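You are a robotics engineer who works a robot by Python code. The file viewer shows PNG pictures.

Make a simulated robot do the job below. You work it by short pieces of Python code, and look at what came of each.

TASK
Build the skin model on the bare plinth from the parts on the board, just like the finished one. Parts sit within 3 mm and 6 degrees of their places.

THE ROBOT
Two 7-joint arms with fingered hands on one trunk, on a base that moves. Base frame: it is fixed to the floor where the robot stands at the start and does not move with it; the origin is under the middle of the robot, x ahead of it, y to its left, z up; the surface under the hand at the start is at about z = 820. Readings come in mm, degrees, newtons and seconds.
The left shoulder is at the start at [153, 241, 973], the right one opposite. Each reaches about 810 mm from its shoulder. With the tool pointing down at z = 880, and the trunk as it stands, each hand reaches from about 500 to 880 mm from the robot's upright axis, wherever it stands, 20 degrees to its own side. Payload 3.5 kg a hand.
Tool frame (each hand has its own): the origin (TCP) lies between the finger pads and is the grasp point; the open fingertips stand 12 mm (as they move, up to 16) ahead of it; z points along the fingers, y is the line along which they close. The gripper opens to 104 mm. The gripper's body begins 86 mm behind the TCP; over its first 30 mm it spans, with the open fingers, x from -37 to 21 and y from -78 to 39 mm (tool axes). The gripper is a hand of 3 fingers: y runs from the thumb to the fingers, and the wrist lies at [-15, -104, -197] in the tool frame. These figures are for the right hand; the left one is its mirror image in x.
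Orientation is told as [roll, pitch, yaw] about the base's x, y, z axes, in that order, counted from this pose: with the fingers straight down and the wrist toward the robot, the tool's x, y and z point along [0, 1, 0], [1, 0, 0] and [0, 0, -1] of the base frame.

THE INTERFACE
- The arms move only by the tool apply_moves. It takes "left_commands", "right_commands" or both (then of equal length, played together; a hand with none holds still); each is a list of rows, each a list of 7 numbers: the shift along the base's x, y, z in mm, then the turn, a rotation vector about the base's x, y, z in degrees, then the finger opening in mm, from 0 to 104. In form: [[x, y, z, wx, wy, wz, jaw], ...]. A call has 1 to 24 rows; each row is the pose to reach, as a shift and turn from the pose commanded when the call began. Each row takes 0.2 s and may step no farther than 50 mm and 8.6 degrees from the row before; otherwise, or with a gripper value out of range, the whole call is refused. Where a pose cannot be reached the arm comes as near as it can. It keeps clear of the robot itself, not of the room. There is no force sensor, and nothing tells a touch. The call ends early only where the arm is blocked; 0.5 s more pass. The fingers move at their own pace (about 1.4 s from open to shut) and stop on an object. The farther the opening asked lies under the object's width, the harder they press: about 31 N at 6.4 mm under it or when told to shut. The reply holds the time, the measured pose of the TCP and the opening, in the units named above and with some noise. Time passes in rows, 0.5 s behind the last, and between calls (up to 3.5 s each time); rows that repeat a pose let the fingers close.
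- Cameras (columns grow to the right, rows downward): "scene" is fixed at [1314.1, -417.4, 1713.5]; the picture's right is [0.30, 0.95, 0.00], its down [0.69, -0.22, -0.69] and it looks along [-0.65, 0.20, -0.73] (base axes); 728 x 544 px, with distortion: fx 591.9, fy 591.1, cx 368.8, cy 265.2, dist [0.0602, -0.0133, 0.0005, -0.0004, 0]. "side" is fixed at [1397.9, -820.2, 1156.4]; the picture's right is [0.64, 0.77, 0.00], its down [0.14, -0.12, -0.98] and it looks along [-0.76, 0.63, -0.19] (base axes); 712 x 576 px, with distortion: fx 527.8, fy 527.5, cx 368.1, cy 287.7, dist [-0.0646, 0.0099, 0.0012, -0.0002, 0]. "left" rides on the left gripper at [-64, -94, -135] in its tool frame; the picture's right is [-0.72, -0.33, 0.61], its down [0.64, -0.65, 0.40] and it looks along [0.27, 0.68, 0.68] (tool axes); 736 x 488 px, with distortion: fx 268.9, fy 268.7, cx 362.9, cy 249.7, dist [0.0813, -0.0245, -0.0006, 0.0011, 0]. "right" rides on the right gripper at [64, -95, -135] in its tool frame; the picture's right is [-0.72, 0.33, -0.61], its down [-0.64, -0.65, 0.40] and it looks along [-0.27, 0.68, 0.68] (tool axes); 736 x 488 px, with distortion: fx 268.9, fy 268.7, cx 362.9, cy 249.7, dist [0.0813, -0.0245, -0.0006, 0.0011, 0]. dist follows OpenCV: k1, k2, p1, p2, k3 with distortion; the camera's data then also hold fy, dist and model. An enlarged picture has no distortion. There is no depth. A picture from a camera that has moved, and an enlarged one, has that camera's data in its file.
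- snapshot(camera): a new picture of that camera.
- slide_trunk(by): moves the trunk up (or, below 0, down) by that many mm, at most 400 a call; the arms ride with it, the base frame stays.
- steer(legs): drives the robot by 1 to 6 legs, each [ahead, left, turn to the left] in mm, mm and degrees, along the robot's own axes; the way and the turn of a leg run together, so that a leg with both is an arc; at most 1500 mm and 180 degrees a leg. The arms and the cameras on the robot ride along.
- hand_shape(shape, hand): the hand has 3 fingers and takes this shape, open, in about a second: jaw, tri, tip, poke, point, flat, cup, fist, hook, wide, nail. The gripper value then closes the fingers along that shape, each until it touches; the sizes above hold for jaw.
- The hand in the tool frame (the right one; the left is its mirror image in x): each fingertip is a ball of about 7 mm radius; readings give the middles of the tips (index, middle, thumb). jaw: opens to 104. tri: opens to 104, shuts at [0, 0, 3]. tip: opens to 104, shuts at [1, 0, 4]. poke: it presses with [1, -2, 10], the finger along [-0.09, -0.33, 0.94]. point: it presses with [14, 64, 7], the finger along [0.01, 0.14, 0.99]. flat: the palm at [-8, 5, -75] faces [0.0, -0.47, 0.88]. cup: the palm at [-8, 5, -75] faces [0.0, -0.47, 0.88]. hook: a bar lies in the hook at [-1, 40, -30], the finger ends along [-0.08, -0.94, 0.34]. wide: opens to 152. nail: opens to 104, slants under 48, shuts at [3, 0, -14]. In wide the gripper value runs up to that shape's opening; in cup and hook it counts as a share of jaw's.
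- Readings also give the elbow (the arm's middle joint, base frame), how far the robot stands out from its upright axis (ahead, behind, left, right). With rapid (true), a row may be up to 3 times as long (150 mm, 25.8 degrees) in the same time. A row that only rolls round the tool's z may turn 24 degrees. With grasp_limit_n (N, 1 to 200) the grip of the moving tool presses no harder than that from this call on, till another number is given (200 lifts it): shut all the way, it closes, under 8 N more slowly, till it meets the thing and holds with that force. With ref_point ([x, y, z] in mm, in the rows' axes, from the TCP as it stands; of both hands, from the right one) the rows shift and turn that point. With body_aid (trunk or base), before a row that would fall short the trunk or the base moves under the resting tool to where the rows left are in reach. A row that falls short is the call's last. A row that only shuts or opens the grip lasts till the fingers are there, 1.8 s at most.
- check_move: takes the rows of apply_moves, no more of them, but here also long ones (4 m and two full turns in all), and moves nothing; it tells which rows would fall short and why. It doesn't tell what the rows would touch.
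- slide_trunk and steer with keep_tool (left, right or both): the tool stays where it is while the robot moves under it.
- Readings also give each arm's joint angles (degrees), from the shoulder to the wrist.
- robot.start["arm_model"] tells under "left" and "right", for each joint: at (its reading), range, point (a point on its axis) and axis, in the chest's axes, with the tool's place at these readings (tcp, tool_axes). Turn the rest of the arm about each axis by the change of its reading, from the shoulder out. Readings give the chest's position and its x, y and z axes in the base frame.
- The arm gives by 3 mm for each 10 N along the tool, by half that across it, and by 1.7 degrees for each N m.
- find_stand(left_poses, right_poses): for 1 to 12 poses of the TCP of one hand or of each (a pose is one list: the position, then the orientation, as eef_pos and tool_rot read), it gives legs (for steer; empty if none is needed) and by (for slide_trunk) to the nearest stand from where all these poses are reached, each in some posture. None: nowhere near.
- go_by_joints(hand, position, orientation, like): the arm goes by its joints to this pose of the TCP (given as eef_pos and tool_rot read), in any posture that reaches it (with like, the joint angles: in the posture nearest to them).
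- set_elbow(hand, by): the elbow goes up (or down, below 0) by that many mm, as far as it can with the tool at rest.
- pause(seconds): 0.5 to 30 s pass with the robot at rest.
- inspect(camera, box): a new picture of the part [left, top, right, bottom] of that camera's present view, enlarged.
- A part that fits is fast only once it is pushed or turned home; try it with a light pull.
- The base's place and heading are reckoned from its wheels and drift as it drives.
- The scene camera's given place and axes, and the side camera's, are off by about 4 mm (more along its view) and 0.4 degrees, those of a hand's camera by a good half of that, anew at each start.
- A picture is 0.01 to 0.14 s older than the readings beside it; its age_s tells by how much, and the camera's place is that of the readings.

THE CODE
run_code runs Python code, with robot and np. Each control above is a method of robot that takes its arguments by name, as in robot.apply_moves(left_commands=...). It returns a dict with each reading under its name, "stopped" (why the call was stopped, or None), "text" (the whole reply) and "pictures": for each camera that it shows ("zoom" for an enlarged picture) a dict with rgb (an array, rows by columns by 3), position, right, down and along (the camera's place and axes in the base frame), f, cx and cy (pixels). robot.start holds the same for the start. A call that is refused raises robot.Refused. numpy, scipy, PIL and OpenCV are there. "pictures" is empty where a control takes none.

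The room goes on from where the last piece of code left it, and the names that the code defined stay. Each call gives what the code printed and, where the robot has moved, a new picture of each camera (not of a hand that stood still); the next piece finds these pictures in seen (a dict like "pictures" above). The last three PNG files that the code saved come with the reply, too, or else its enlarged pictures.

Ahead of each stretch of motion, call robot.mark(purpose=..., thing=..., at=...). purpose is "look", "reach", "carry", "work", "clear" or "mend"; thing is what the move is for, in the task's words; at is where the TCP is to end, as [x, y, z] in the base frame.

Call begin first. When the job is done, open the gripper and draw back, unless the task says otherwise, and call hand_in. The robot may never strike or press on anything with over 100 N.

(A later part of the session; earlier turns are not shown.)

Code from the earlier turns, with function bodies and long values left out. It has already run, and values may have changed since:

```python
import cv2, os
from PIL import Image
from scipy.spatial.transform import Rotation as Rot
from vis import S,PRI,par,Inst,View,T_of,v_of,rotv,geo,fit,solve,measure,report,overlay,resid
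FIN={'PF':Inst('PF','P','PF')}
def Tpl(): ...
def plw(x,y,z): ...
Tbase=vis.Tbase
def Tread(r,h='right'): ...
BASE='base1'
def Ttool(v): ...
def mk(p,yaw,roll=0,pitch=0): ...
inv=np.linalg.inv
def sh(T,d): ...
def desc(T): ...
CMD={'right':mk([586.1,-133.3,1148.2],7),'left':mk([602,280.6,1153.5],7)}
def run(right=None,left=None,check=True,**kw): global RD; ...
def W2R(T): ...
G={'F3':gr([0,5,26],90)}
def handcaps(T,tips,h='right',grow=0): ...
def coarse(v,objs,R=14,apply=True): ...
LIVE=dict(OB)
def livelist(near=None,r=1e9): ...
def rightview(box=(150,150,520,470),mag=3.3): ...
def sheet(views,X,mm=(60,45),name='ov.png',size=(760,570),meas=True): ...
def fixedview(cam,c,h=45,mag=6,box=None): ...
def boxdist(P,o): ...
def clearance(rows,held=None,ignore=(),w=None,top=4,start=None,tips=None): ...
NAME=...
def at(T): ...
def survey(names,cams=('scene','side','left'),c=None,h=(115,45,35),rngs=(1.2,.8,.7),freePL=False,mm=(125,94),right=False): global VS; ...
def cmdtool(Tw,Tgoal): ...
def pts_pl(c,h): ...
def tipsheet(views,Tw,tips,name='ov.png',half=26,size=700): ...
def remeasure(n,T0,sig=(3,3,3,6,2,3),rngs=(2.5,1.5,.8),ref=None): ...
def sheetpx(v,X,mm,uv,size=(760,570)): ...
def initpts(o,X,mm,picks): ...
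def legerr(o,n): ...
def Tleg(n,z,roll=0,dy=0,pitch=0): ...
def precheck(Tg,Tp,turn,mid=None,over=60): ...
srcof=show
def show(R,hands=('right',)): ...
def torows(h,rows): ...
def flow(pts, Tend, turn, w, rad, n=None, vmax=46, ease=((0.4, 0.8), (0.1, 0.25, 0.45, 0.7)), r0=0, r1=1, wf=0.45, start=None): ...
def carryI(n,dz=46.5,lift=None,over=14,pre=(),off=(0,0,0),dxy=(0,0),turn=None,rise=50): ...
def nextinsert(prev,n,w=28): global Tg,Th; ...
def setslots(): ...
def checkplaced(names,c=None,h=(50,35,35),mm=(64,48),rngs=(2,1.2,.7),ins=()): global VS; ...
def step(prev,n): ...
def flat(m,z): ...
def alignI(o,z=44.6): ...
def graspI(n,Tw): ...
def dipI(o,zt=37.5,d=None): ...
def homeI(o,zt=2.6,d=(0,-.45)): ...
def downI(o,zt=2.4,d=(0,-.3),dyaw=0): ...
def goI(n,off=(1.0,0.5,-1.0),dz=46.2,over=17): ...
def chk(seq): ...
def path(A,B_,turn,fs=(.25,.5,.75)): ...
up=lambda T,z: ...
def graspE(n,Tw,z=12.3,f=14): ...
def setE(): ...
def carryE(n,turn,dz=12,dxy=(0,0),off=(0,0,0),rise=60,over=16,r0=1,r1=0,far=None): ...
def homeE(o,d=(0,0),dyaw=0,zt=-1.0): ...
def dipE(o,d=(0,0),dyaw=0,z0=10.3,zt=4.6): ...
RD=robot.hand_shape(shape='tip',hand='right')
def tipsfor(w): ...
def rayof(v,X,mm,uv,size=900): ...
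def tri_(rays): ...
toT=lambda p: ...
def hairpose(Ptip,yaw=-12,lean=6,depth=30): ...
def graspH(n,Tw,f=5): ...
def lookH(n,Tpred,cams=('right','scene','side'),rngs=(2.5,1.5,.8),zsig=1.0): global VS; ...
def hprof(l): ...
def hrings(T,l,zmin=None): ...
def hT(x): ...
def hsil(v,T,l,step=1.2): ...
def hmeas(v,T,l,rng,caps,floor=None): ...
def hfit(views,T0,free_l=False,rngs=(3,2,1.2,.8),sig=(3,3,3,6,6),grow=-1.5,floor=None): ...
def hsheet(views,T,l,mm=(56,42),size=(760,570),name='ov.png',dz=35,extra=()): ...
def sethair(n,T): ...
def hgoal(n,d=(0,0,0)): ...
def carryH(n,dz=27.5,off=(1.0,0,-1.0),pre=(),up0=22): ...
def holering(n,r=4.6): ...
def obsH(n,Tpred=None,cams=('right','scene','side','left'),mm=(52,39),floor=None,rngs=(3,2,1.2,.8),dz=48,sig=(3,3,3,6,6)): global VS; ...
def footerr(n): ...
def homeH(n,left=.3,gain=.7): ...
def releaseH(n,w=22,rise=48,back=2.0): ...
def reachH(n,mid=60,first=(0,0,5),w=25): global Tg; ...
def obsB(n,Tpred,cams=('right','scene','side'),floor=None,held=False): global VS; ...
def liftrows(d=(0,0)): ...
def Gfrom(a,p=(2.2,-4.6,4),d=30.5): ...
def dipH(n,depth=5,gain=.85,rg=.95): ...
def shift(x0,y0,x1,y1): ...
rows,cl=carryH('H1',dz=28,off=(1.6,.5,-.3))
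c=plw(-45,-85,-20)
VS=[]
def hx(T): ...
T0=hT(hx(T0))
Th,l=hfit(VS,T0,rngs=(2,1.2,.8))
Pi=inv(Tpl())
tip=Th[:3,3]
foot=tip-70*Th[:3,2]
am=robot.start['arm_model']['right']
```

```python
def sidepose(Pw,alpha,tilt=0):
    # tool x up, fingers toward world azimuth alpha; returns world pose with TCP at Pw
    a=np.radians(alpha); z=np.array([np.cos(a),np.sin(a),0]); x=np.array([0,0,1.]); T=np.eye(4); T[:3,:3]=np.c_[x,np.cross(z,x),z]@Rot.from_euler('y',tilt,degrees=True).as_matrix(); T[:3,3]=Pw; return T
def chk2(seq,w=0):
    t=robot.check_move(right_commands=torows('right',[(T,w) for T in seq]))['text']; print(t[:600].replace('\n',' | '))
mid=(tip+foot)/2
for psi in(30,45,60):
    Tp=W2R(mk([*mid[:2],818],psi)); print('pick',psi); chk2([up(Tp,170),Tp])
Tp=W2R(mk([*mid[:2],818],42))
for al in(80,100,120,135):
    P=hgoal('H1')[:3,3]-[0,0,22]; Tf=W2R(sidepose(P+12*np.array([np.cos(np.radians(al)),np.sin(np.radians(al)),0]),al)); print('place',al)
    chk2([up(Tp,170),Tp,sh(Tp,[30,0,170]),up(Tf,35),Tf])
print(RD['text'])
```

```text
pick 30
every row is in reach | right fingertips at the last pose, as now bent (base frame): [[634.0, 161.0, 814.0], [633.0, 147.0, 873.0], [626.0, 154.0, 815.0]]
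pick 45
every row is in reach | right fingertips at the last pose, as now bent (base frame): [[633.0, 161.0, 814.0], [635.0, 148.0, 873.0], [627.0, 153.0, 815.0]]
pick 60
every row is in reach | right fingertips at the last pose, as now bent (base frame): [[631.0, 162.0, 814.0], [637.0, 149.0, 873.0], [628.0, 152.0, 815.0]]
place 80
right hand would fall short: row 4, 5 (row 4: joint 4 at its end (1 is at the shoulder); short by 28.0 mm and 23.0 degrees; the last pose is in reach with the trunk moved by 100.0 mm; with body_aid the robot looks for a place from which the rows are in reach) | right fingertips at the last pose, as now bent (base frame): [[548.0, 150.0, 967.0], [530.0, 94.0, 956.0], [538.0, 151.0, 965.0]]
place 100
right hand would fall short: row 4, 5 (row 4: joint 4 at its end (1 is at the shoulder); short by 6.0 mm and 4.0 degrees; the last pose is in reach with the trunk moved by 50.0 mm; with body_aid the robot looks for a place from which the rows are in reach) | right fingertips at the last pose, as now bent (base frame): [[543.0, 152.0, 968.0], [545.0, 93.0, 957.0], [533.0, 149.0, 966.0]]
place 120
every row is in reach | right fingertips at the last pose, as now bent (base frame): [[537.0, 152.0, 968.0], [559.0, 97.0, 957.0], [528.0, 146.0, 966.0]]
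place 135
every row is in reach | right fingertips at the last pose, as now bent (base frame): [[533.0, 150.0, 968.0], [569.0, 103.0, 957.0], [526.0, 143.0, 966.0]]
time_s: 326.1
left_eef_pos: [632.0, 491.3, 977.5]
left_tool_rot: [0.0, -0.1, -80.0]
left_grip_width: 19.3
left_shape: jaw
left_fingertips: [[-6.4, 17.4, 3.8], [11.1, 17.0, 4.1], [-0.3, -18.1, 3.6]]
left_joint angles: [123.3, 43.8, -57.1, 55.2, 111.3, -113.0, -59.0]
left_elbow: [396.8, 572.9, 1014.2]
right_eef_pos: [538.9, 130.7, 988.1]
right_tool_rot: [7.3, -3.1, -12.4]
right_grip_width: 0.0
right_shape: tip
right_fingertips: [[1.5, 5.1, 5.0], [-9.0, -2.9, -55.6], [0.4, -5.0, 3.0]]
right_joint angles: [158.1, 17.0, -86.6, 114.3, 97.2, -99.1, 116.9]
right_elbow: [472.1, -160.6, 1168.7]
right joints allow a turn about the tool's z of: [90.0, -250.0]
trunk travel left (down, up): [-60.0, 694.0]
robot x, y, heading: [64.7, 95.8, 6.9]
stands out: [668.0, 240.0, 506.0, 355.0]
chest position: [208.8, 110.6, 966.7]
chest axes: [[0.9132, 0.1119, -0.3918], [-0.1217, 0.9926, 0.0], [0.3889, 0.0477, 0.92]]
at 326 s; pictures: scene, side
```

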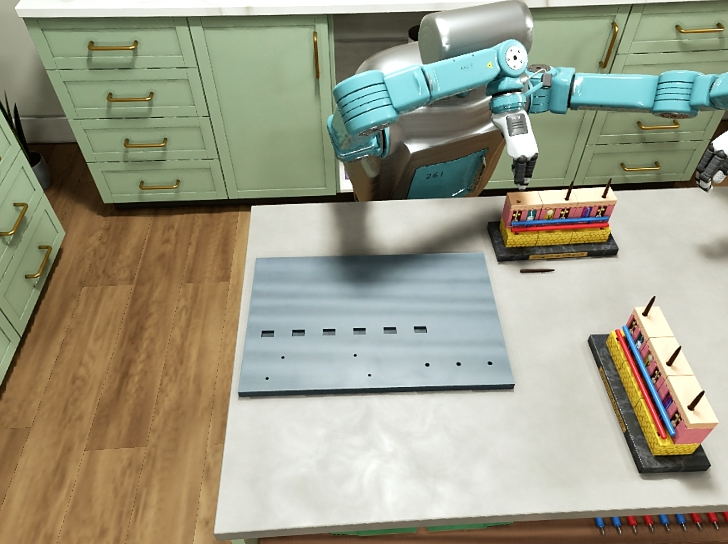

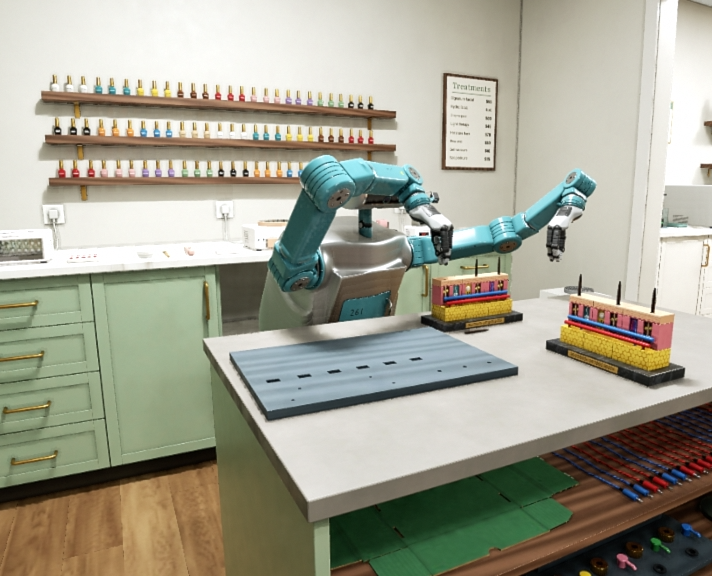

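```python
def capsheet(views,caps,X,mm,size=(760,570),name='ov.png'):
    ims=[]
    for v in views:
        u,z=v.proj(np.array(X)[None]); ppm=v.p['f']/z[0]; s=size[0]/(2*mm[0]*ppm); o_=u[0]-np.array(mm)*ppm
        im=cv2.warpAffine(v.p['rgb'],np.array([[s,0,-o_[0]*s],[0,s,-o_[1]*s]]),size,flags=cv2.INTER_CUBIC); im=(255*(im/255.)**.75).astype(np.uint8); c=v.cam()[1]
        for A,B,r in caps:
            P=[]
            for Q in(A,B):
                d=Q-c; d/=np.linalg.norm(d); e1=np.cross(d,[.1,.2,1]); e1/=np.linalg.norm(e1); e2=np.cross(d,e1); a=np.linspace(0,6.28,30); P.append(Q+r*(np.outer(np.cos(a),e1)+np.outer(np.sin(a),e2)))
            uv=(v.proj(np.concatenate(P))[0]-o_)*s; h=cv2.convexHull(uv.astype(np.float32)); cv2.polylines(im,[h.round().astype(np.int32)],True,(0,255,0),1,cv2.LINE_AA)
        ims.append(im)
    while len(ims)%2: ims.append(np.zeros_like(ims[0]))
    Image.fromarray(np.vstack([np.hstack(ims[i:i+2]) for i in range(0,len(ims),2)])).save(name)
Tw=Ttool(VS[3]); X=(Tw@np.array([0,-45,-100,1]))[:3]; V2=[]
for cam in('left','scene','side'):
    v=fixedview(cam,X,h=140,mag=3 if cam!='left' else 1.6,box=None if cam!='left' else (0,0,460,488)); V2.append(v)
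capsheet(V2,handcaps(Tw,RD['right_fingertips']),X,(200,150))
```

```text
at 326 s; pictures: ov.png
```

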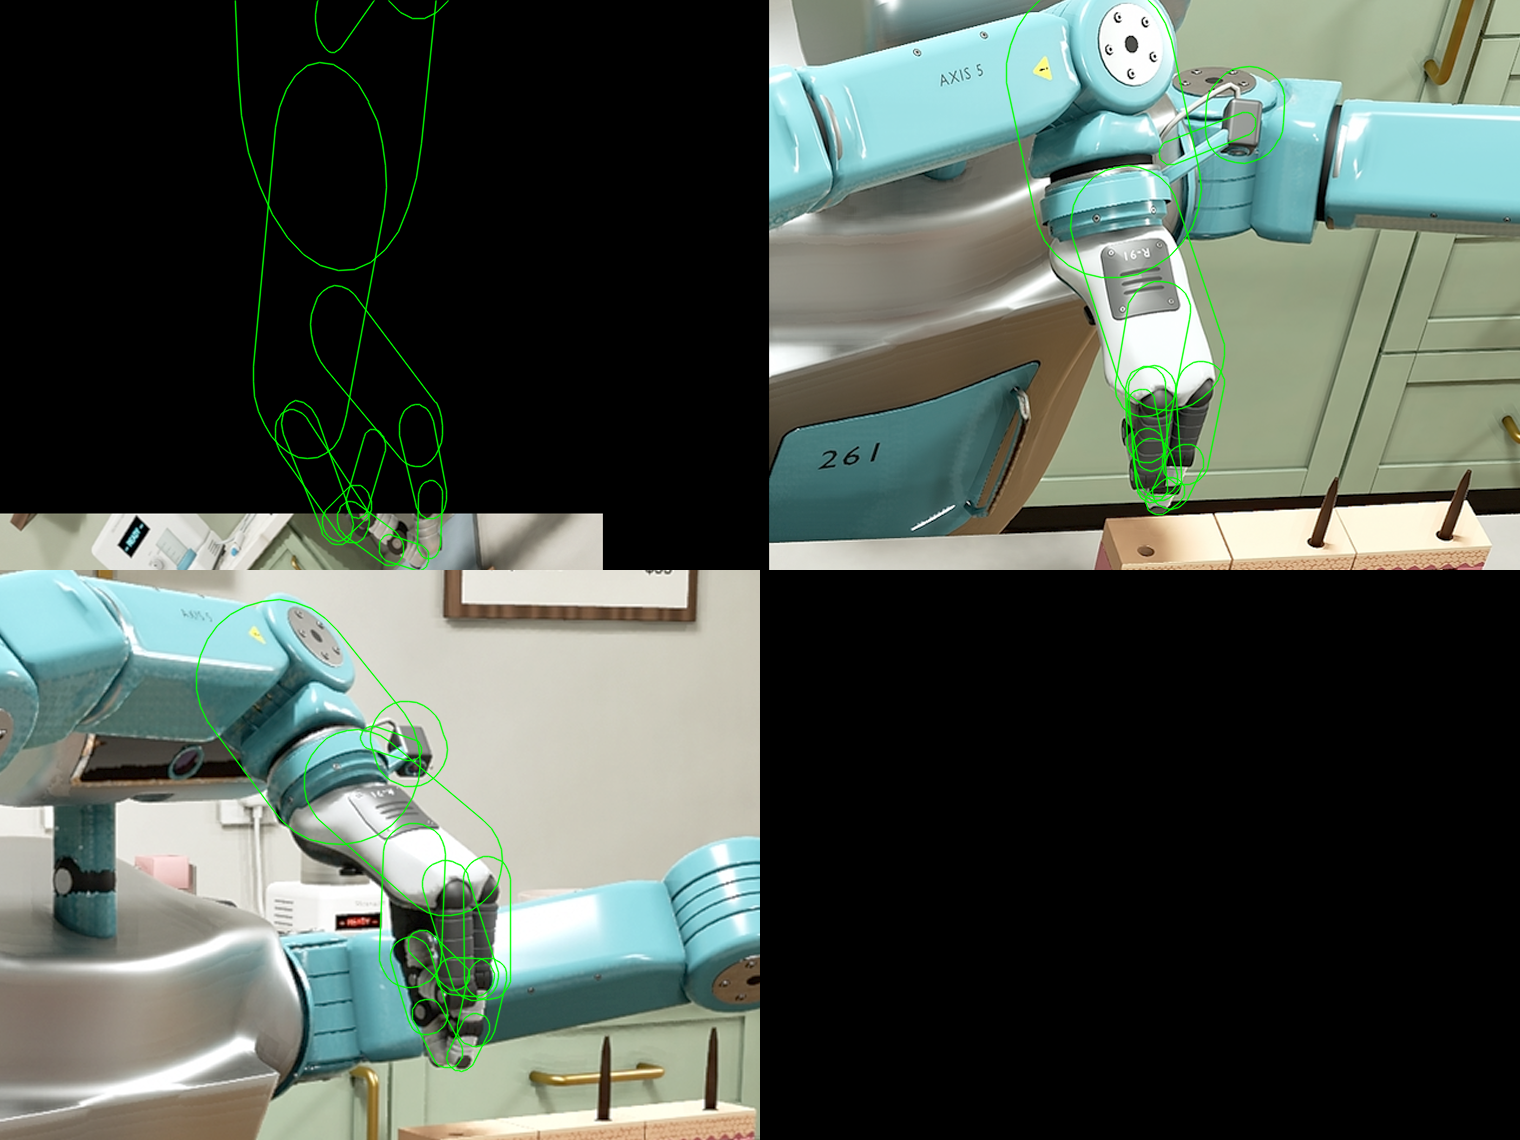

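```python
_hc=handcaps
def handcaps(T,tips,h='right',grow=0):
    c=_hc(T,tips,h,grow); sx=1 if h=='right' else -1
    def W(p): return T[:3,:3]@np.array(p,float)+T[:3,3]
    return c[:-3]+[(W((-12*sx,-40,-118)),W((-13*sx,-57,-126)),25+grow)]+c[-3:]
def clr(Tw,caps=None,tips=None,top=4,ignore=('H1',)):
    caps=caps or handcaps(Tw,tips); res=[]
    for i,(a,b,r) in enumerate(caps):
        P=np.linspace(a,b,9)
        for n,x in LIVE.items():
            if n in ignore or (x.kind[0] in 'IA'): continue
            res.append((round(float((boxdist(P,x)-r).min()),1),i,n))
    return sorted(res)[:top]
ax=(tip-foot)/70; psi0=np.degrees(np.arctan2(ax[1],ax[0]))-90; print('aligned yaw',psi0)
for s_ in(26,32):
  for rel in(0,20,30,40,50,60,70):
    w=max(14,2*(12.4/np.cos(np.radians(min(rel,66)))-7)); P=tip-ax*s_; Tp=mk([P[0],P[1],821.5+8.5-10],psi0+rel)
    print(s_,rel,round(w),clr(Tp,tips=[[3,w/2+7,-10],[-8.6,-3,-50],[3,-w/2-7,-10]]))
```

```text
aligned yaw -14.131112487209492
26 0 14 [(-8.6, 10, 'E1'), (-7.9, 11, 'E1'), (-7.2, 8, 'F2'), (-6.7, 11, 'E2')]
26 20 14 [(-6.2, 7, 'PL'), (-5.8, 8, 'F1'), (-4.5, 6, 'PL'), (-3.7, 11, 'E1')]
26 30 15 [(-5.6, 7, 'PL'), (-3.4, 6, 'PL'), (-3.2, 8, 'F1'), (0.3, 11, 'E1')]
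26 40 18 [(-4.4, 7, 'PL'), (-2.2, 6, 'PL'), (0.1, 8, 'F1'), (4.1, 8, 'Vr')]
26 50 25 [(-2.4, 7, 'PL'), (-0.4, 6, 'PL'), (4.4, 8, 'F1'), (7.6, 8, 'Vr')]
26 60 36 [(0.4, 7, 'PL'), (2.0, 6, 'PL'), (7.2, 12, 'E1'), (9.6, 8, 'F1')]
26 70 47 [(4.7, 7, 'PL'), (6.1, 6, 'PL'), (8.9, 12, 'E1'), (16.5, 8, 'F1')]
32 0 14 [(-8.7, 10, 'E1'), (-8.0, 11, 'E1'), (-7.5, 8, 'F1'), (-7.3, 8, 'F2')]
32 20 14 [(-6.2, 7, 'PL'), (-5.9, 8, 'F1'), (-4.6, 6, 'PL'), (-3.8, 11, 'E1')]
32 30 15 [(-5.7, 7, 'PL'), (-3.5, 6, 'PL'), (-3.2, 8, 'F1'), (0.2, 11, 'E1')]
32 40 18 [(-4.5, 7, 'PL'), (-2.3, 6, 'PL'), (0.1, 8, 'F1'), (4.0, 8, 'Vr')]
32 50 25 [(-2.5, 7, 'PL'), (-0.5, 6, 'PL'), (4.3, 8, 'F1'), (7.5, 8, 'Vr')]
32 60 36 [(0.3, 7, 'PL'), (1.9, 6, 'PL'), (7.2, 12, 'E1'), (9.5, 8, 'F1')]
32 70 47 [(4.6, 7, 'PL'), (6.0, 6, 'PL'), (11.5, 12, 'E1'), (16.4, 8, 'F1')]
at 326 s; pictures: none, as the robot has not moved
```

```python
PSI=psi0+58; nout=-Tpl()[:3,1]
Pc=tip-ax*33+nout*1.0; Tturn=mk([Pc[0],Pc[1],833.3],PSI); Tturn[:3,3]-=Tturn[:3,:3]@np.array([1.0,-.3,0])
print(clr(Tturn,tips=tipsfor(39),top=6)); print(clr(Tturn,tips=tipsfor(39),top=3,ignore=[n for n in LIVE if n!='H1']))
Th_=sh(W2R(up(Tturn,11)),[-1.5,-.5,0]); C=CMD['right']; top=Th_[:3,3]+nout*14; top[2]=C[2,3]-14
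rows=flow([top,Th_[:3,3]+nout*5+[0,0,45]],Th_,None,39,rad=[45,25],r0=0,r1=3,vmax=36,ease=((.4,.8),(.12,.28,.5,.75)),wf=.5)
clearance(rows,top=6); print(np.array([np.r_[desc(r[0]),r[1]] for r in rows])); print(robot.check_move(right_commands=torows('right',rows))['text'])
```

```text
[(6.1, 7, 'PL'), (7.3, 6, 'PL'), (16.7, 8, 'F1'), (17.8, 8, 'Vr'), (20.4, 12, 'E1'), (22.0, 7, 'F1')]
[(1.5, 6, 'H1'), (5.2, 0, 'H1'), (17.8, 7, 'H1')]
clearance [('hand-H1', 8.9, 11), ('hand-PL', 9.0, 11), ('hand-Vr', 16.9, 11), ('hand-F1', 19.5, 11), ('hand-Vb', 25.1, 11), ('hand-E1', 31.3, 3)]
[[549.6  133.04 986.19   6.74  -3.25  -7.31   7.09]
 [571.66 138.03 983.28   5.58  -3.16   0.42  14.18]
 [599.24 144.27 979.63   4.44  -2.93   8.15  21.27]
 [625.42 150.44 971.     3.34  -2.54  15.86  28.36]
 [639.79 154.69 947.71   2.31  -2.01  23.57  35.45]
 [638.83 155.8  919.35   1.36  -1.34  31.26  39.  ]
 [635.86 156.48 891.     0.5   -0.55  38.94  39.  ]
 [633.59 157.   869.74   0.01   0.02  43.93  39.  ]
 [632.05 157.35 855.58   0.01   0.02  43.93  39.  ]
 [631.19 157.55 847.64   0.01   0.02  43.93  39.  ]
 [630.83 157.63 844.24   0.01   0.02  43.93  39.  ]]
every row is in reach
right fingertips at the last pose, as now bent (base frame): [[634.0, 162.0, 840.0], [636.0, 148.0, 899.0], [628.0, 153.0, 841.0]]
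at 326 s; pictures: scene, side
```

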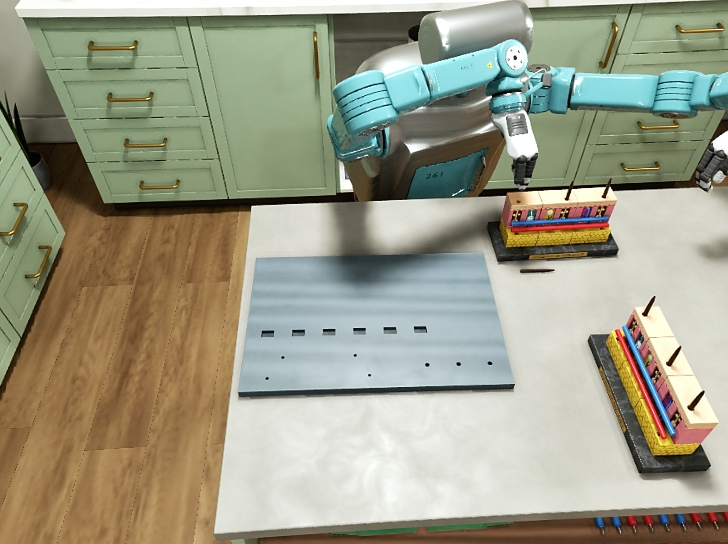

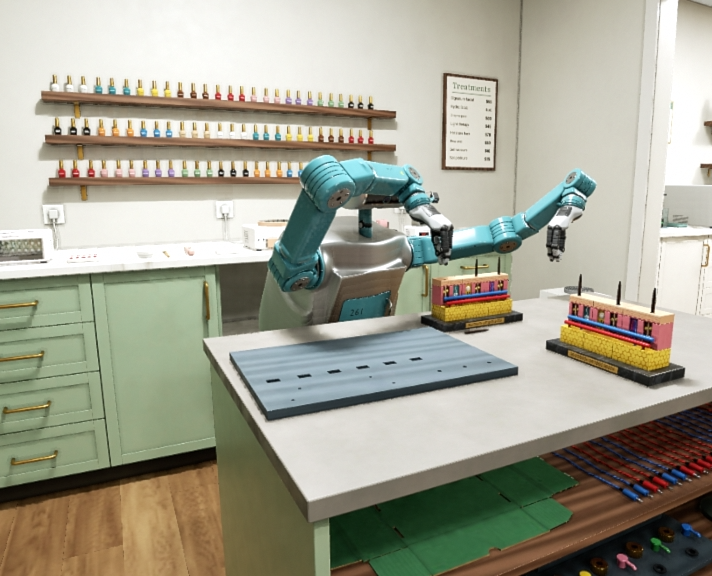

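```python
robot.mark(purpose='mend',thing=NAME['H1'],at=at(W2R(Tturn)))
run(rows); print(RD['right_fingertips'])
def obsT(n='H1',Tpred=None,cams=('right','scene','side','left'),mm=(60,45),rngs=(2,1.2,.8),sig=(3,3,1,3,3),dofit=True,grow=-1.5):
    global VS
    Tq=LIVE[n].T() if Tpred is None else Tpred; sethair(n,Tq); c=Tq[:3,3]-35*Tq[:3,2]; VS=[]
    for cam in cams:
        if cam=='right':
            v=rightview((60,60,520,470),2.8); v.insts=[x for x in livelist(c,260) if x.name!=n]; print('coarse',coarse(v,v.insts,R=10))
        else: v=fixedview(cam,c,h=62,mag=6 if cam!='left' else 5); v.insts=[x for x in v.insts if x.name!=n]
        VS.append(v)
    fit(VS,[v.loc[1] for v in VS],(2,1.2,.7)); report(VS); Tw=Ttool(VS[0]); Th=Tq
    if dofit: Th,l=hfit(VS,Tq,rngs=rngs,sig=sig,grow=grow)
    o=sethair(n,Th); Hh=inv(Tw)@Th; Pi=inv(Tpl())
    print('tip',(Pi@Th)[:3,3],'foot',(Pi@Th@np.array([0,0,-70,1]))[:3],'aligned yaw',np.degrees(np.arctan2(Th[1,2],Th[0,2]))-90)
    print('tip in tool',Hh[:3,3],'axis',Hh[:3,2],'tool',desc(Tw),'tool-cmd',desc(W2R(Tw))-desc(CMD['right']))
    hsheet(VS,Th,70,mm); return o,Tw
o,Tw=obsT(); tipsheet(VS[:3],Tw,[RD['right_fingertips'][0],RD['right_fingertips'][2]],name='ov1.png',half=36,size=520)
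```

```text
cmd [630.83 157.63 844.24   0.01   0.02  43.93] rows 11
right t 328.8 pos [630.3 158.1 843.1] rot [ 0.1  0.1 44. ] w 38.4 q [131.  27. -93. 111.  78. -65.  52.] chest z 960.3
[[-0.5, 25.9, 4.0], [-9.2, -3.4, -46.2], [-0.2, -27.4, 2.6]]
coarse (array([-10.,   4.]), np.float64(2.0208602025387123))
r601 E1:19/0.02 E2:3/0.07 BD:2/0.03
sc602 F1:24/0.12 F2:3/0.15 F3:11/0.18 D1:8/0.12 D3:4/0.15 Vb:11/0.08 Vr:16/0.03 PL:23/0.18 BD:12/0.02
si603 F1:33/0.30 F2:10/0.41 F3:17/0.26 D1:35/0.08 D2:5/0.06 D3:6/0.07 E1:12/0.06 Vb:15/0.17 Vr:27/0.22 PL:28/0.31 BD:32/0.05
l604 F1:7/0.06 F2:11/0.09 F3:34/0.13 D1:2/0.31 D2:10/0.11 D3:38/0.09 E2:13/0.04 E3:40/0.08 H2:1/0.01 H3:12/0.05 Vb:1/0.12 Vr:4/0.21 PL:14/0.05 BD:4/0.04
hair pts [0, 102, 97, 90] med res mm 0.07 x [639.5  190.36 824.75 -87.42  21.98  70.  ] sd [0.06 0.09 0.06 0.09 0.13 0.01]
tip [-14.79 -83.84 -18.31] foot [-84.77 -82.33 -18.15] aligned yaw -14.115334824808855
tip in tool [17.89 28.04 19.33] axis [0.53 0.85 0.  ] tool [631.74 158.03 844.1    0.19   0.15  43.82] tool-cmd [-0.11  0.84 -0.2   0.19  0.15 -0.05]
at 329 s; pictures: scene, right, side, ov.png, ov1.png
```

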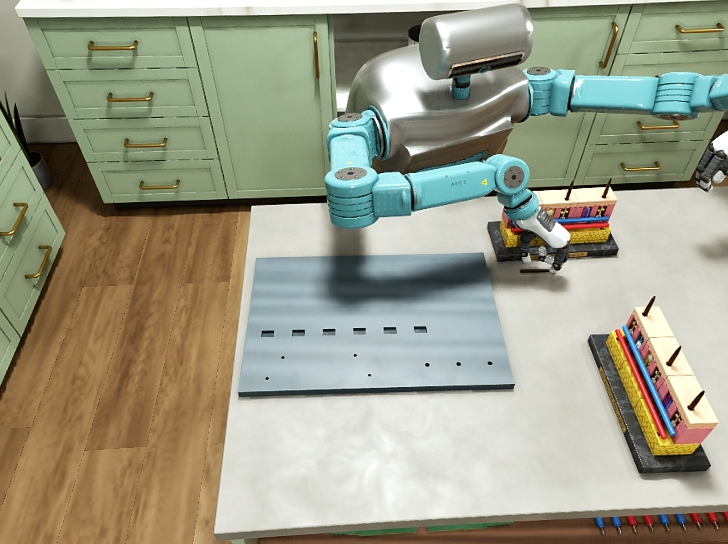

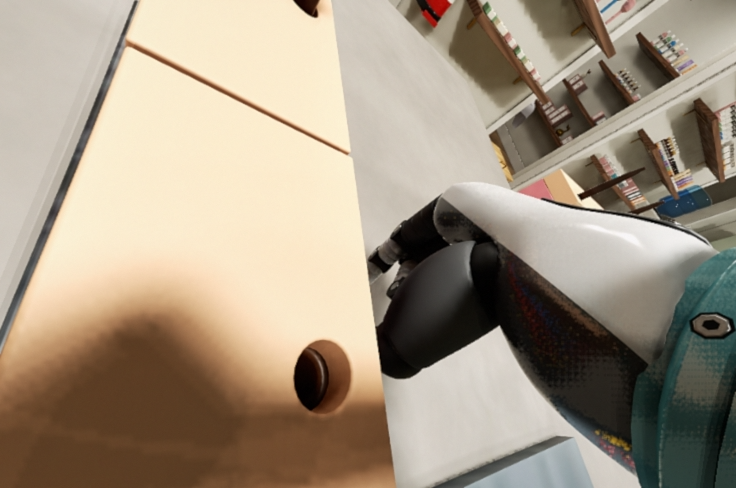

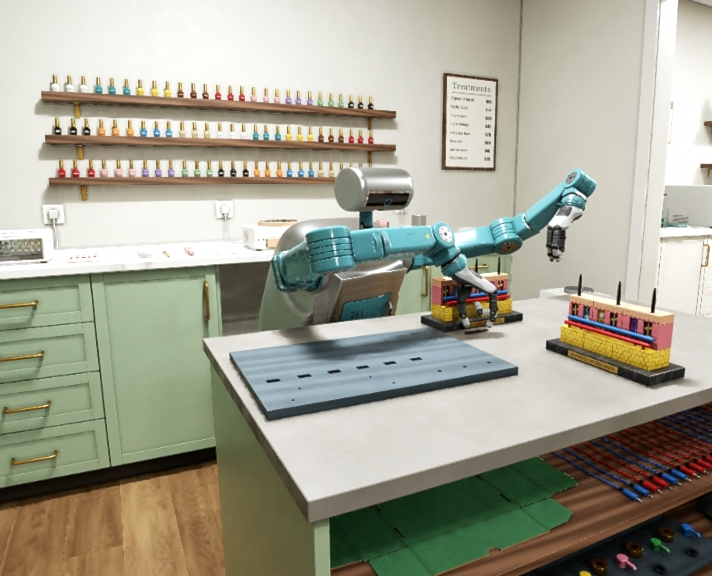

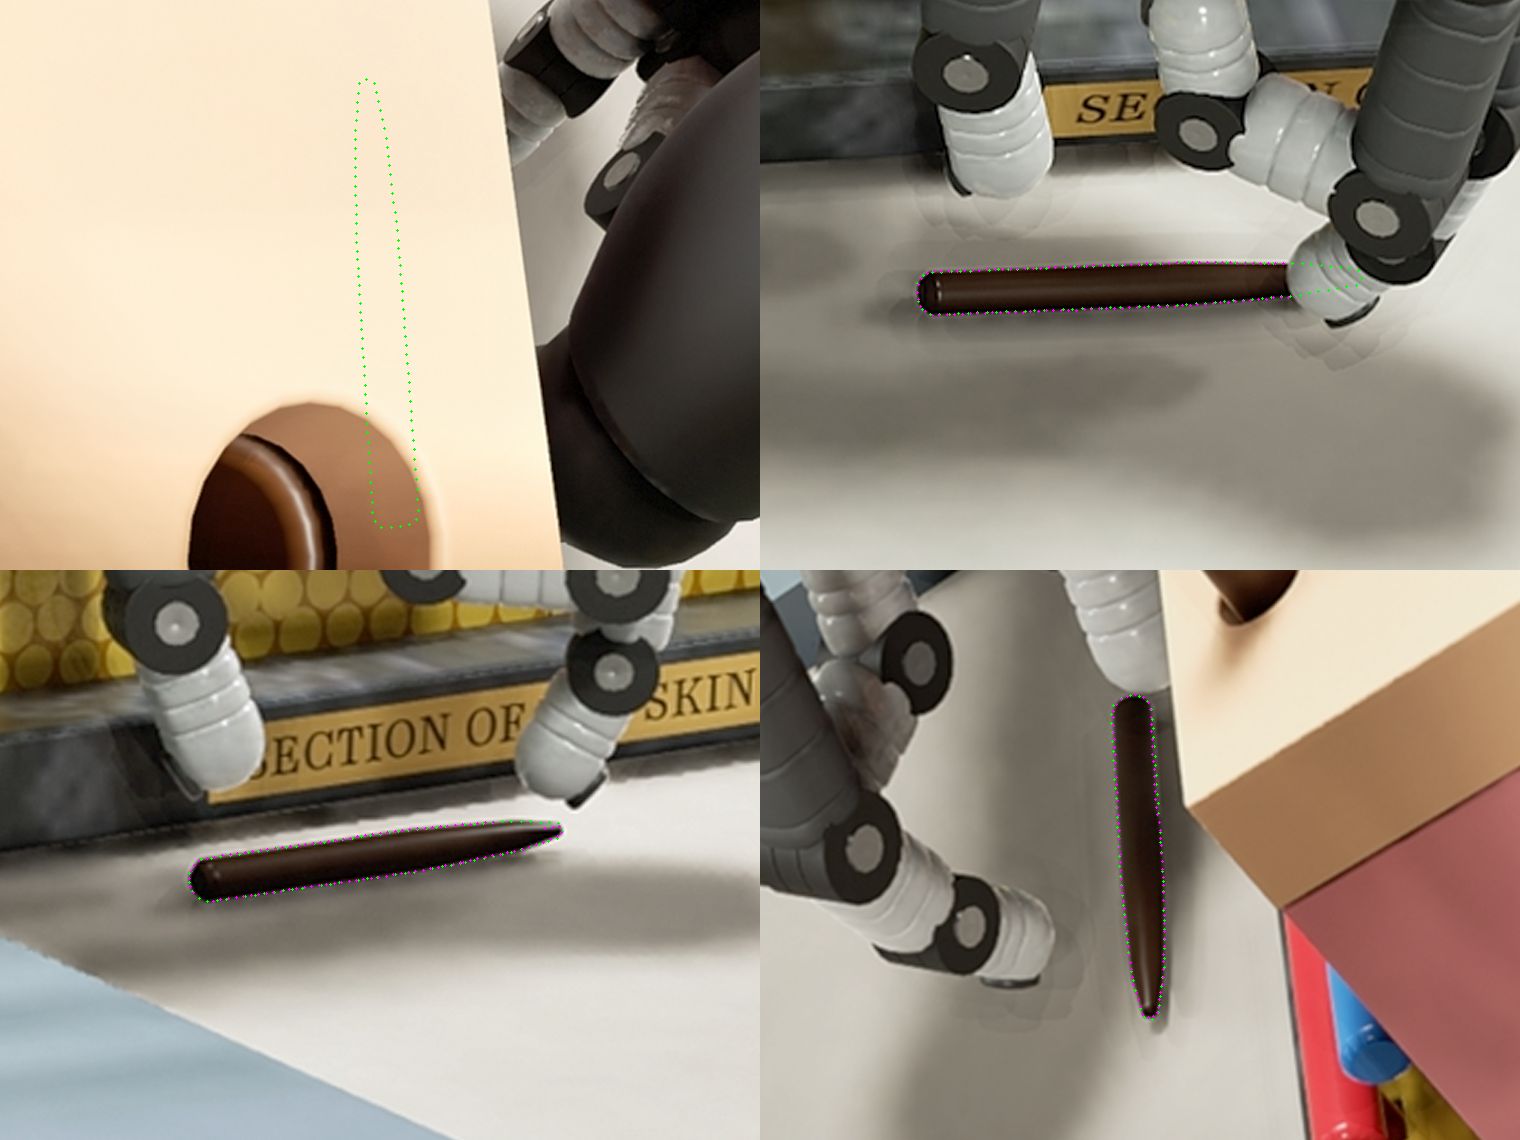

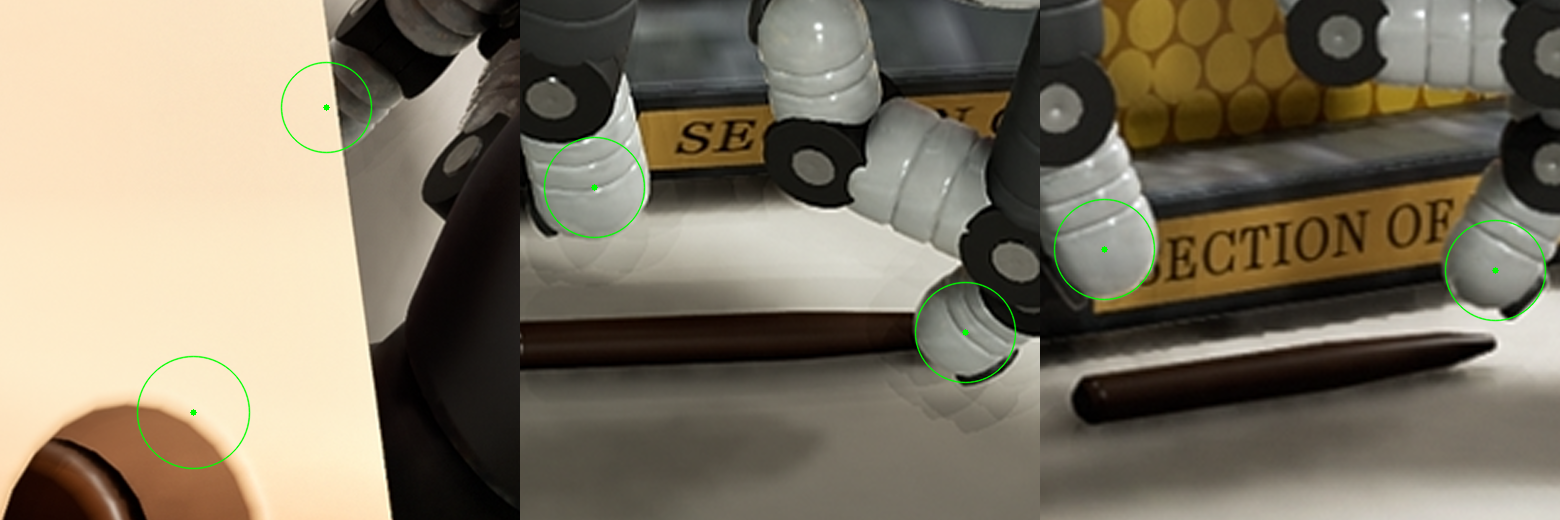

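```python
C=CMD['right']; dz=833.3-Tw[2,3]; d=Tbase(BASE)[:3,:3].T@(nout*.6)
run([(sh(C,d*a+[0,0,dz*a]),39) for a in(.4,.75,.93,1)]+[(sh(C,d+[0,0,dz]),0)],grasp_limit_n=4); print(RD['right_fingertips'])
Tr=Tbase(BASE)@Tread(RD,'right'); ctr=(Tr@np.array([0,-1,0,1]))[:3]; ctr[2]=824.8; a=np.radians(PSI+90-6); a=np.array([np.cos(a),np.sin(a),0]); T0=np.eye(4); T0[:3,2]=a; T0[:3,3]=ctr+a*33
o,Tw=obsT(Tpred=hT(hx(T0)),dofit=False)
```

```text
cmd [631.41 157.5  833.44   0.01   0.02  43.93] rows 5
right t 331.4 pos [632.  156.6 834.3] rot [ 0.1  0.  44. ] w 0.0 q [130.  28. -93. 111.  76. -64.  53.] chest z 960.3
[[2.6, 5.2, 4.3], [-9.2, -3.4, -46.2], [0.2, -10.9, 3.1]]
coarse (array([-6., 10.]), np.float64(3.847432019336814))
r607 E1:17/0.02 E2:2/0.05
sc608 F1:26/0.11 F3:13/0.15 D1:4/0.11 D3:3/0.19 Vb:6/0.03 Vr:16/0.05 PL:20/0.19 BD:12/0.04
si609 F1:38/0.33 F2:8/0.60 F3:15/0.25 D1:33/0.08 D2:3/0.07 D3:4/0.04 E1:7/0.08 Vb:16/0.17 Vr:22/0.18 PL:25/0.21 BD:33/0.05
l610 F1:7/0.03 F2:11/0.07 F3:32/0.12 D1:1/0.11 D2:9/0.09 D3:38/0.08 E2:11/0.03 E3:40/0.08 H2:1/0.02 H3:12/0.05 Vb:1/0.13 Vr:4/0.20 PL:10/0.05 BD:5/0.04
tip [-29.53 -59.05 -18.25] foot [ -73.82 -113.25  -18.28] aligned yaw 37.86888751279051
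tip in tool [32.19  1.89  9.59] axis [0.99 0.1  0.  ] tool [632.96 156.95 834.32   0.13   0.12  43.74] tool-cmd [ 0.53 -0.11  0.82  0.13  0.12 -0.13]
at 331 s; pictures: scene, right, side, ov.png
```

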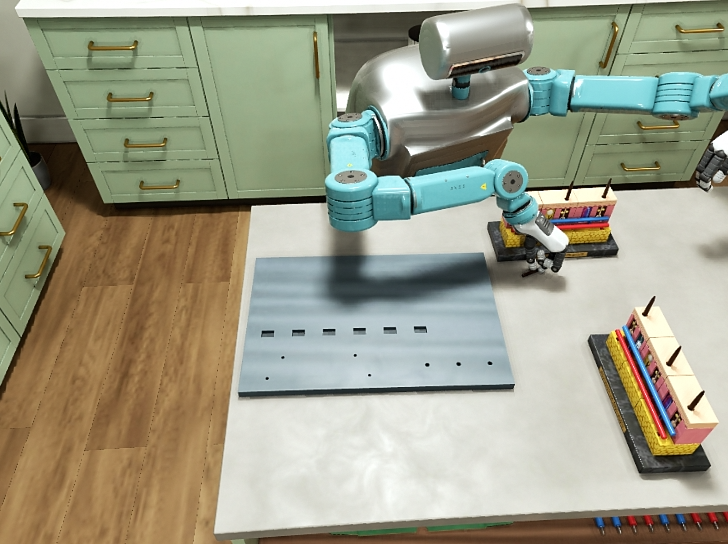

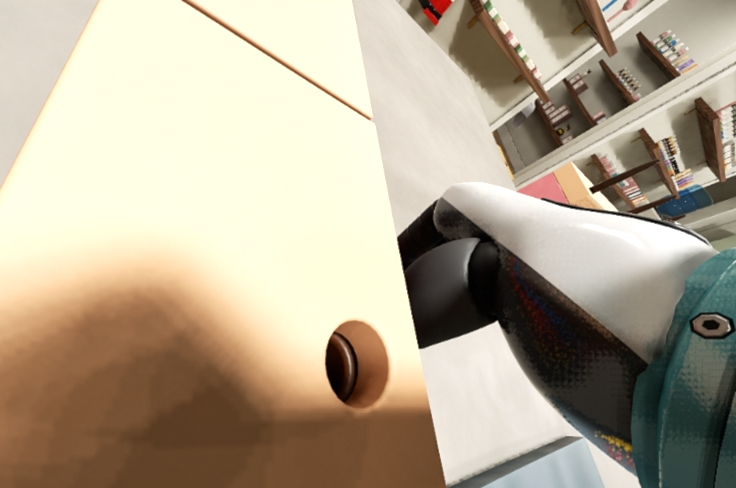

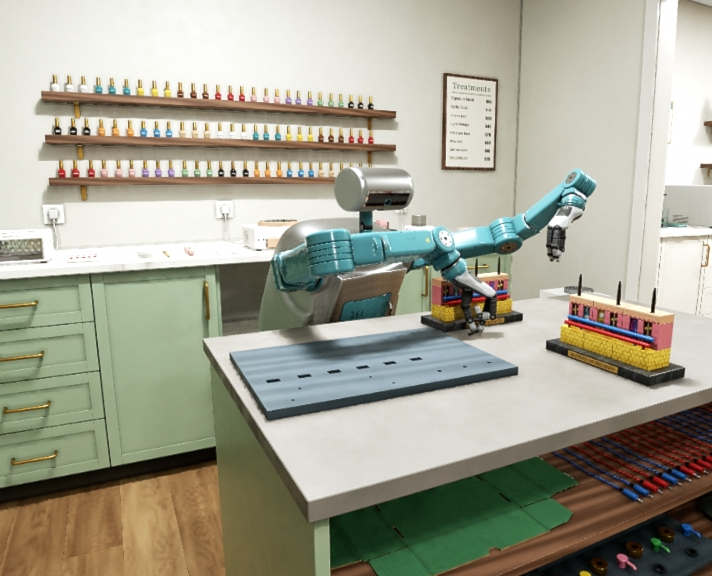

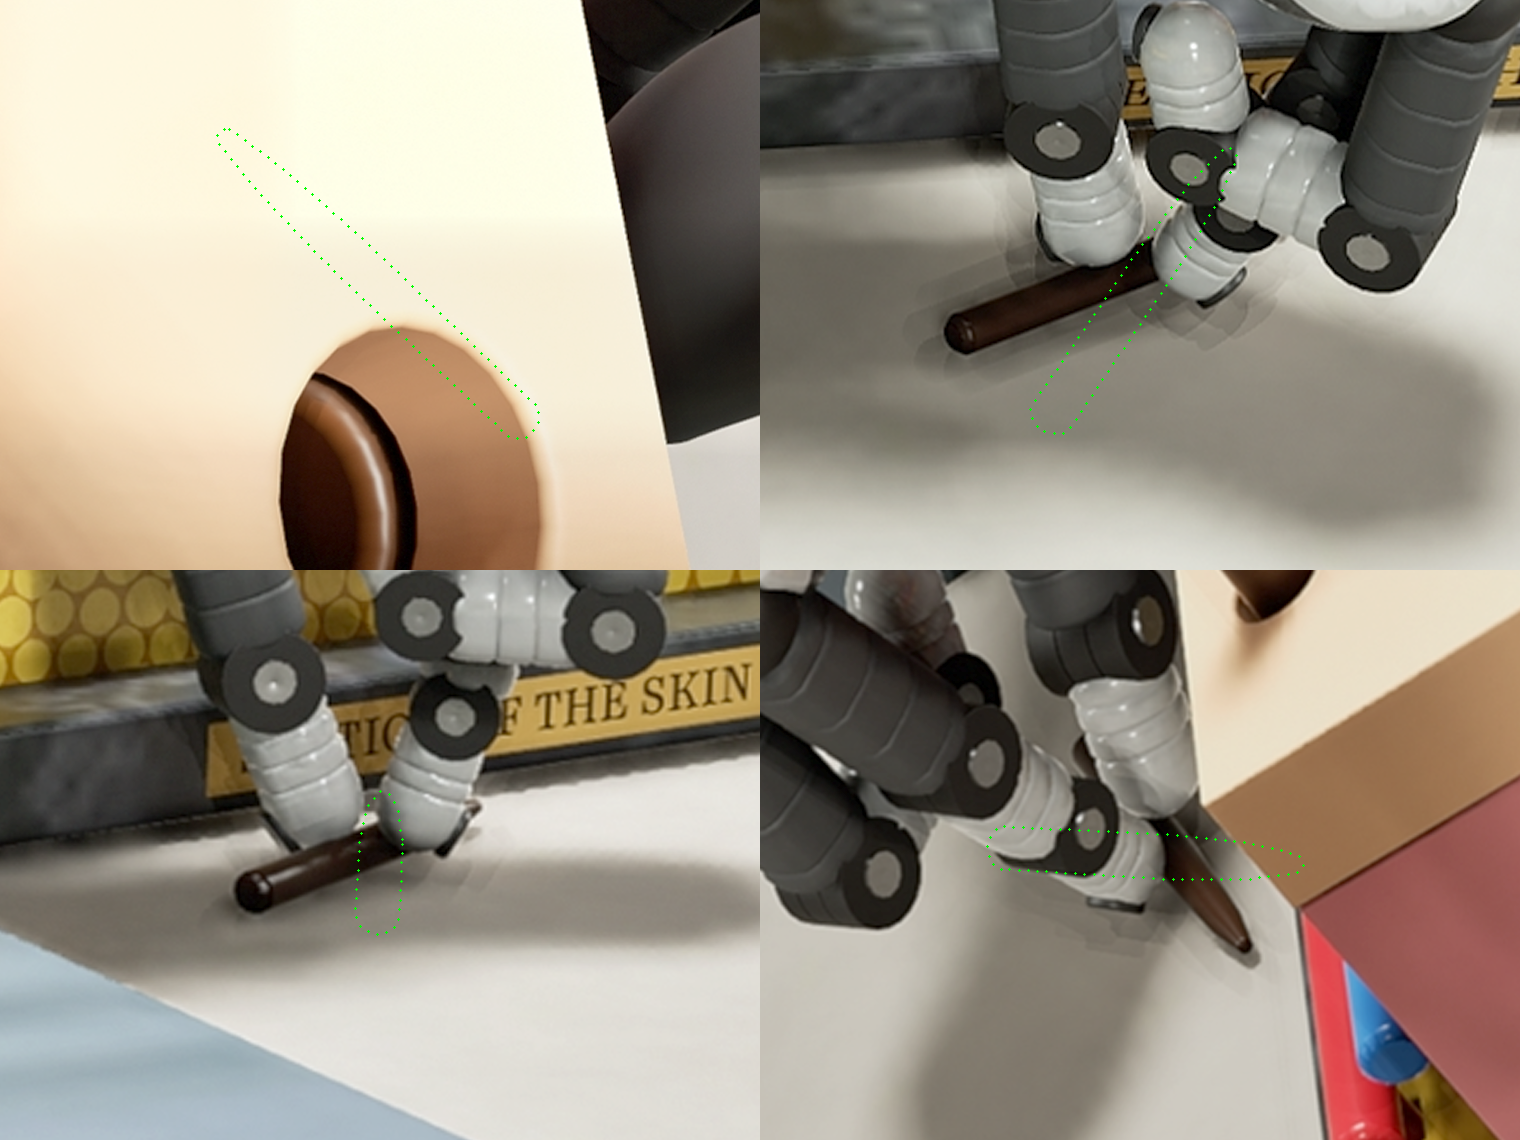

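```python
cc=LIVE['H1'].T(); cc=cc[:3,3]-35*cc[:3,2]
def onz(ray,z=824.8): c_,d_=ray; return c_+d_*(z-c_[2])/d_[2]
f1=onz(rayof(VS[1],cc,(60,45),(958-760,334),760)); t1=onz(rayof(VS[3],cc,(60,45),(1245-760,946-570),760)); print(f1,t1,np.linalg.norm(f1-t1))
T0=np.eye(4); T0[:3,2]=(t1-f1)/np.linalg.norm(t1-f1); T0[:3,3]=t1
Th,l=hfit(VS[1:],hT(hx(T0)),rngs=(2.5,1.5,.8),grow=-.5); o=sethair('H1',Th); hsheet(VS[1:],Th,70,(45,34))
Pi=inv(Tpl()); print('tip',(Pi@Th)[:3,3],'foot',(Pi@Th@np.array([0,0,-70,1]))[:3],'aligned yaw',np.degrees(np.arctan2(Th[1,2],Th[0,2]))-90)
for i in(0,2):
    p=(inv(Th)@Tw@np.r_[RD['right_fingertips'][i],1])[:3]; pw=(Tw@np.r_[RD['right_fingertips'][i],1])[:3]; q=Th[:3,3]+Th[:3,2]*p[2]; dd=pw-q; print(i,'s',-p[2],'dist',np.linalg.norm(p[:2]),'lateral',np.hypot(*dd[:2]),'above',dd[2])
```

```text
[634.31 121.26 824.8 ] [624.64 188.93 824.8 ] 68.35379850160554
hair pts [52, 41, 42] med res mm 0.11 x [624.36 189.76 824.79 -88.96 -13.25  70.  ] sd [0.07 0.13 0.16 0.18 0.18 0.01]
tip [-18.74 -69.22 -18.26] foot [-83.94 -94.7  -18.36] aligned yaw 8.4712907967605
0 s 28.593318892263557 dist 8.280732708731575 lateral 6.399874174721065 above 5.25472594349128
2 s 39.84803504530638 dist 8.418501423909833 lateral 5.356129529910343 above 6.494847394911972
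at 331 s; pictures: ov.png
```

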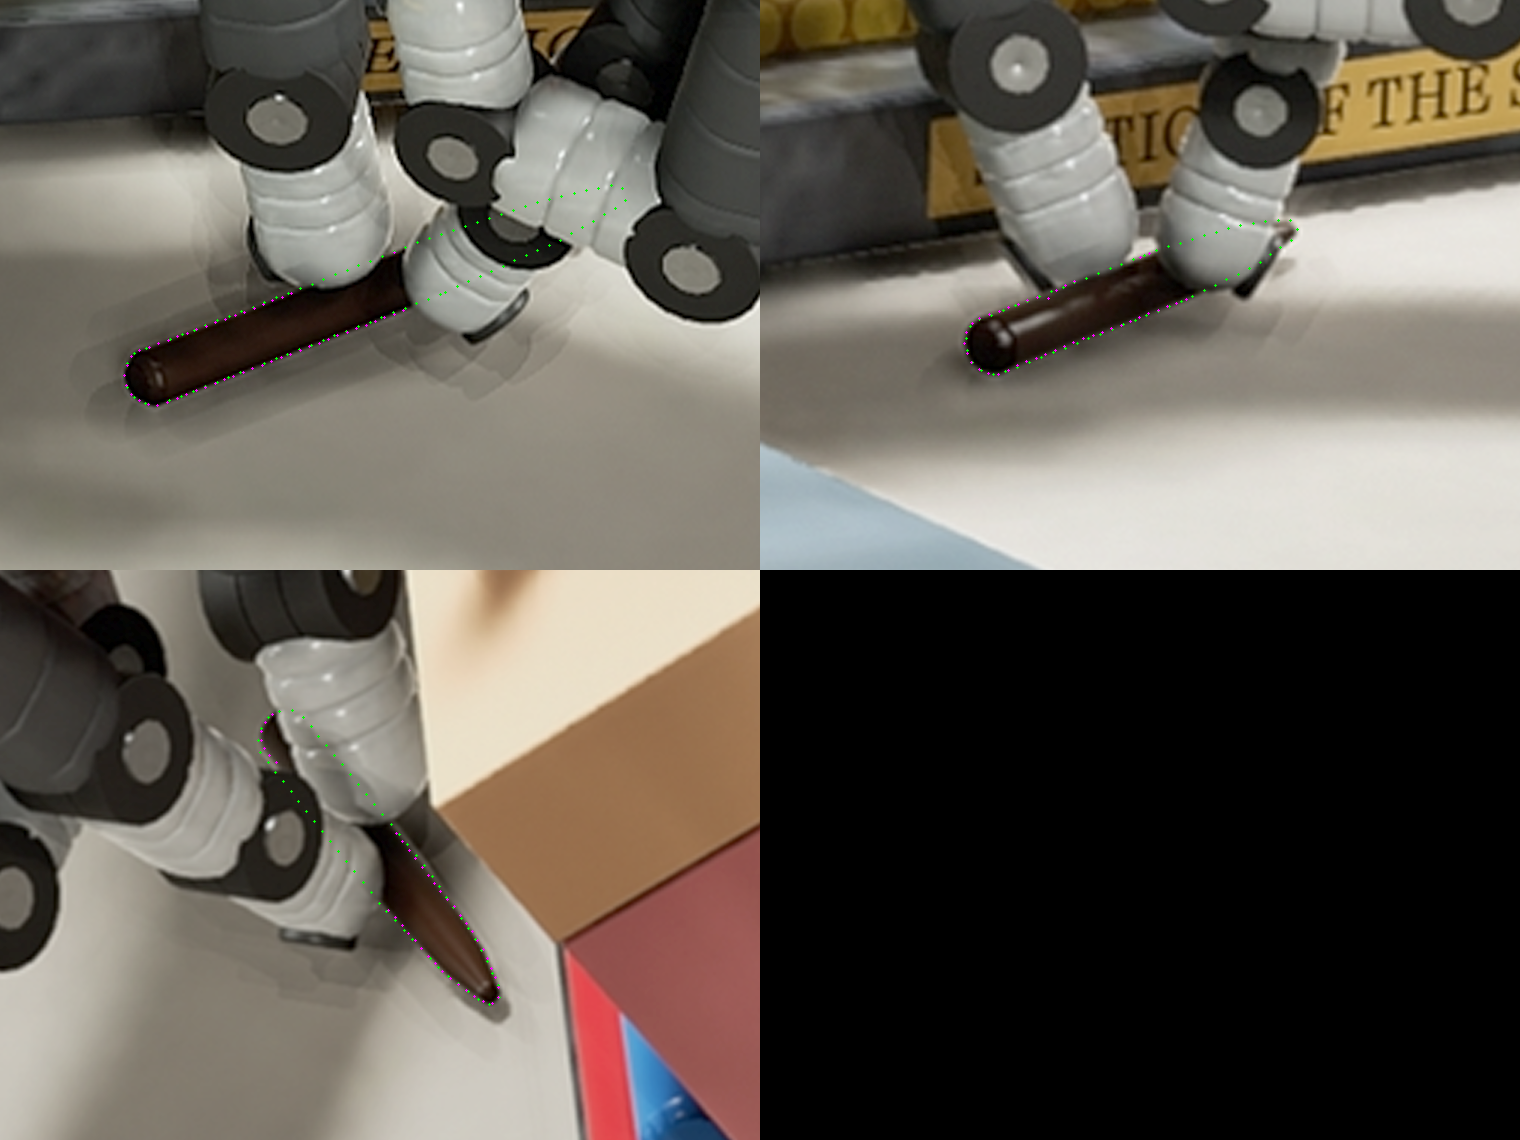

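```python
C=CMD['right']; D=sh(C,[0,0,-2.2])
run([(C,12),(sh(C,[0,0,-1.5]),12),(D,12),(D,0)],grasp_limit_n=4); print(RD['right_fingertips'])
T1=LIVE['H1'].T(); ctr=T1[:3,3]-34*T1[:3,2]; a=np.radians(90+25); a=np.array([np.cos(a),np.sin(a),0]); T0=np.eye(4); T0[:3,2]=a; T0[:3,3]=ctr+a*34
o,Tw=obsT(Tpred=hT(hx(T0)),dofit=False)
```

```text
cmd [631.41 157.5  831.24   0.01   0.02  43.93] rows 4
right t 333.3 pos [633.6 155.6 832.9] rot [ 0.1  0.  44. ] w 0.0 q [130.  28. -93. 111.  76. -64.  53.] chest z 960.3
[[0.9, 6.8, 4.2], [-8.5, -3.6, -49.2], [0.6, -8.2, 3.8]]
coarse (array([ 8., -7.]), np.float64(3.8931964610711827))
r614 E1:17/0.03 E2:1/0.06
sc615 F1:24/0.11 F3:13/0.16 D1:5/0.18 D3:4/0.14 Vb:11/0.07 Vr:16/0.02 PL:22/0.18 BD:12/0.02
si616 F1:41/0.27 F2:5/0.57 F3:15/0.24 D1:37/0.10 D2:4/0.05 D3:5/0.04 E1:9/0.05 Vb:17/0.18 Vr:22/0.17 PL:27/0.26 BD:33/0.06
l617 F1:7/0.06 F2:11/0.09 F3:34/0.13 D1:2/0.31 D2:10/0.10 D3:38/0.08 E2:13/0.02 E3:41/0.08 H2:2/0.02 H3:12/0.05 Vb:1/0.13 Vr:4/0.20 PL:14/0.04 BD:3/0.01
tip [-23.57 -60.72 -18.29] foot [ -78.83 -103.7   -18.32] aligned yaw 25.0
tip in tool [35.18  6.78  7.73] axis [0.95 0.32 0.  ] tool [634.47 156.86 832.42   0.09  -0.01  43.81] tool-cmd [ 2.04 -0.2   1.12  0.09 -0.01 -0.06]
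at 333 s; pictures: scene, side, ov.png
```

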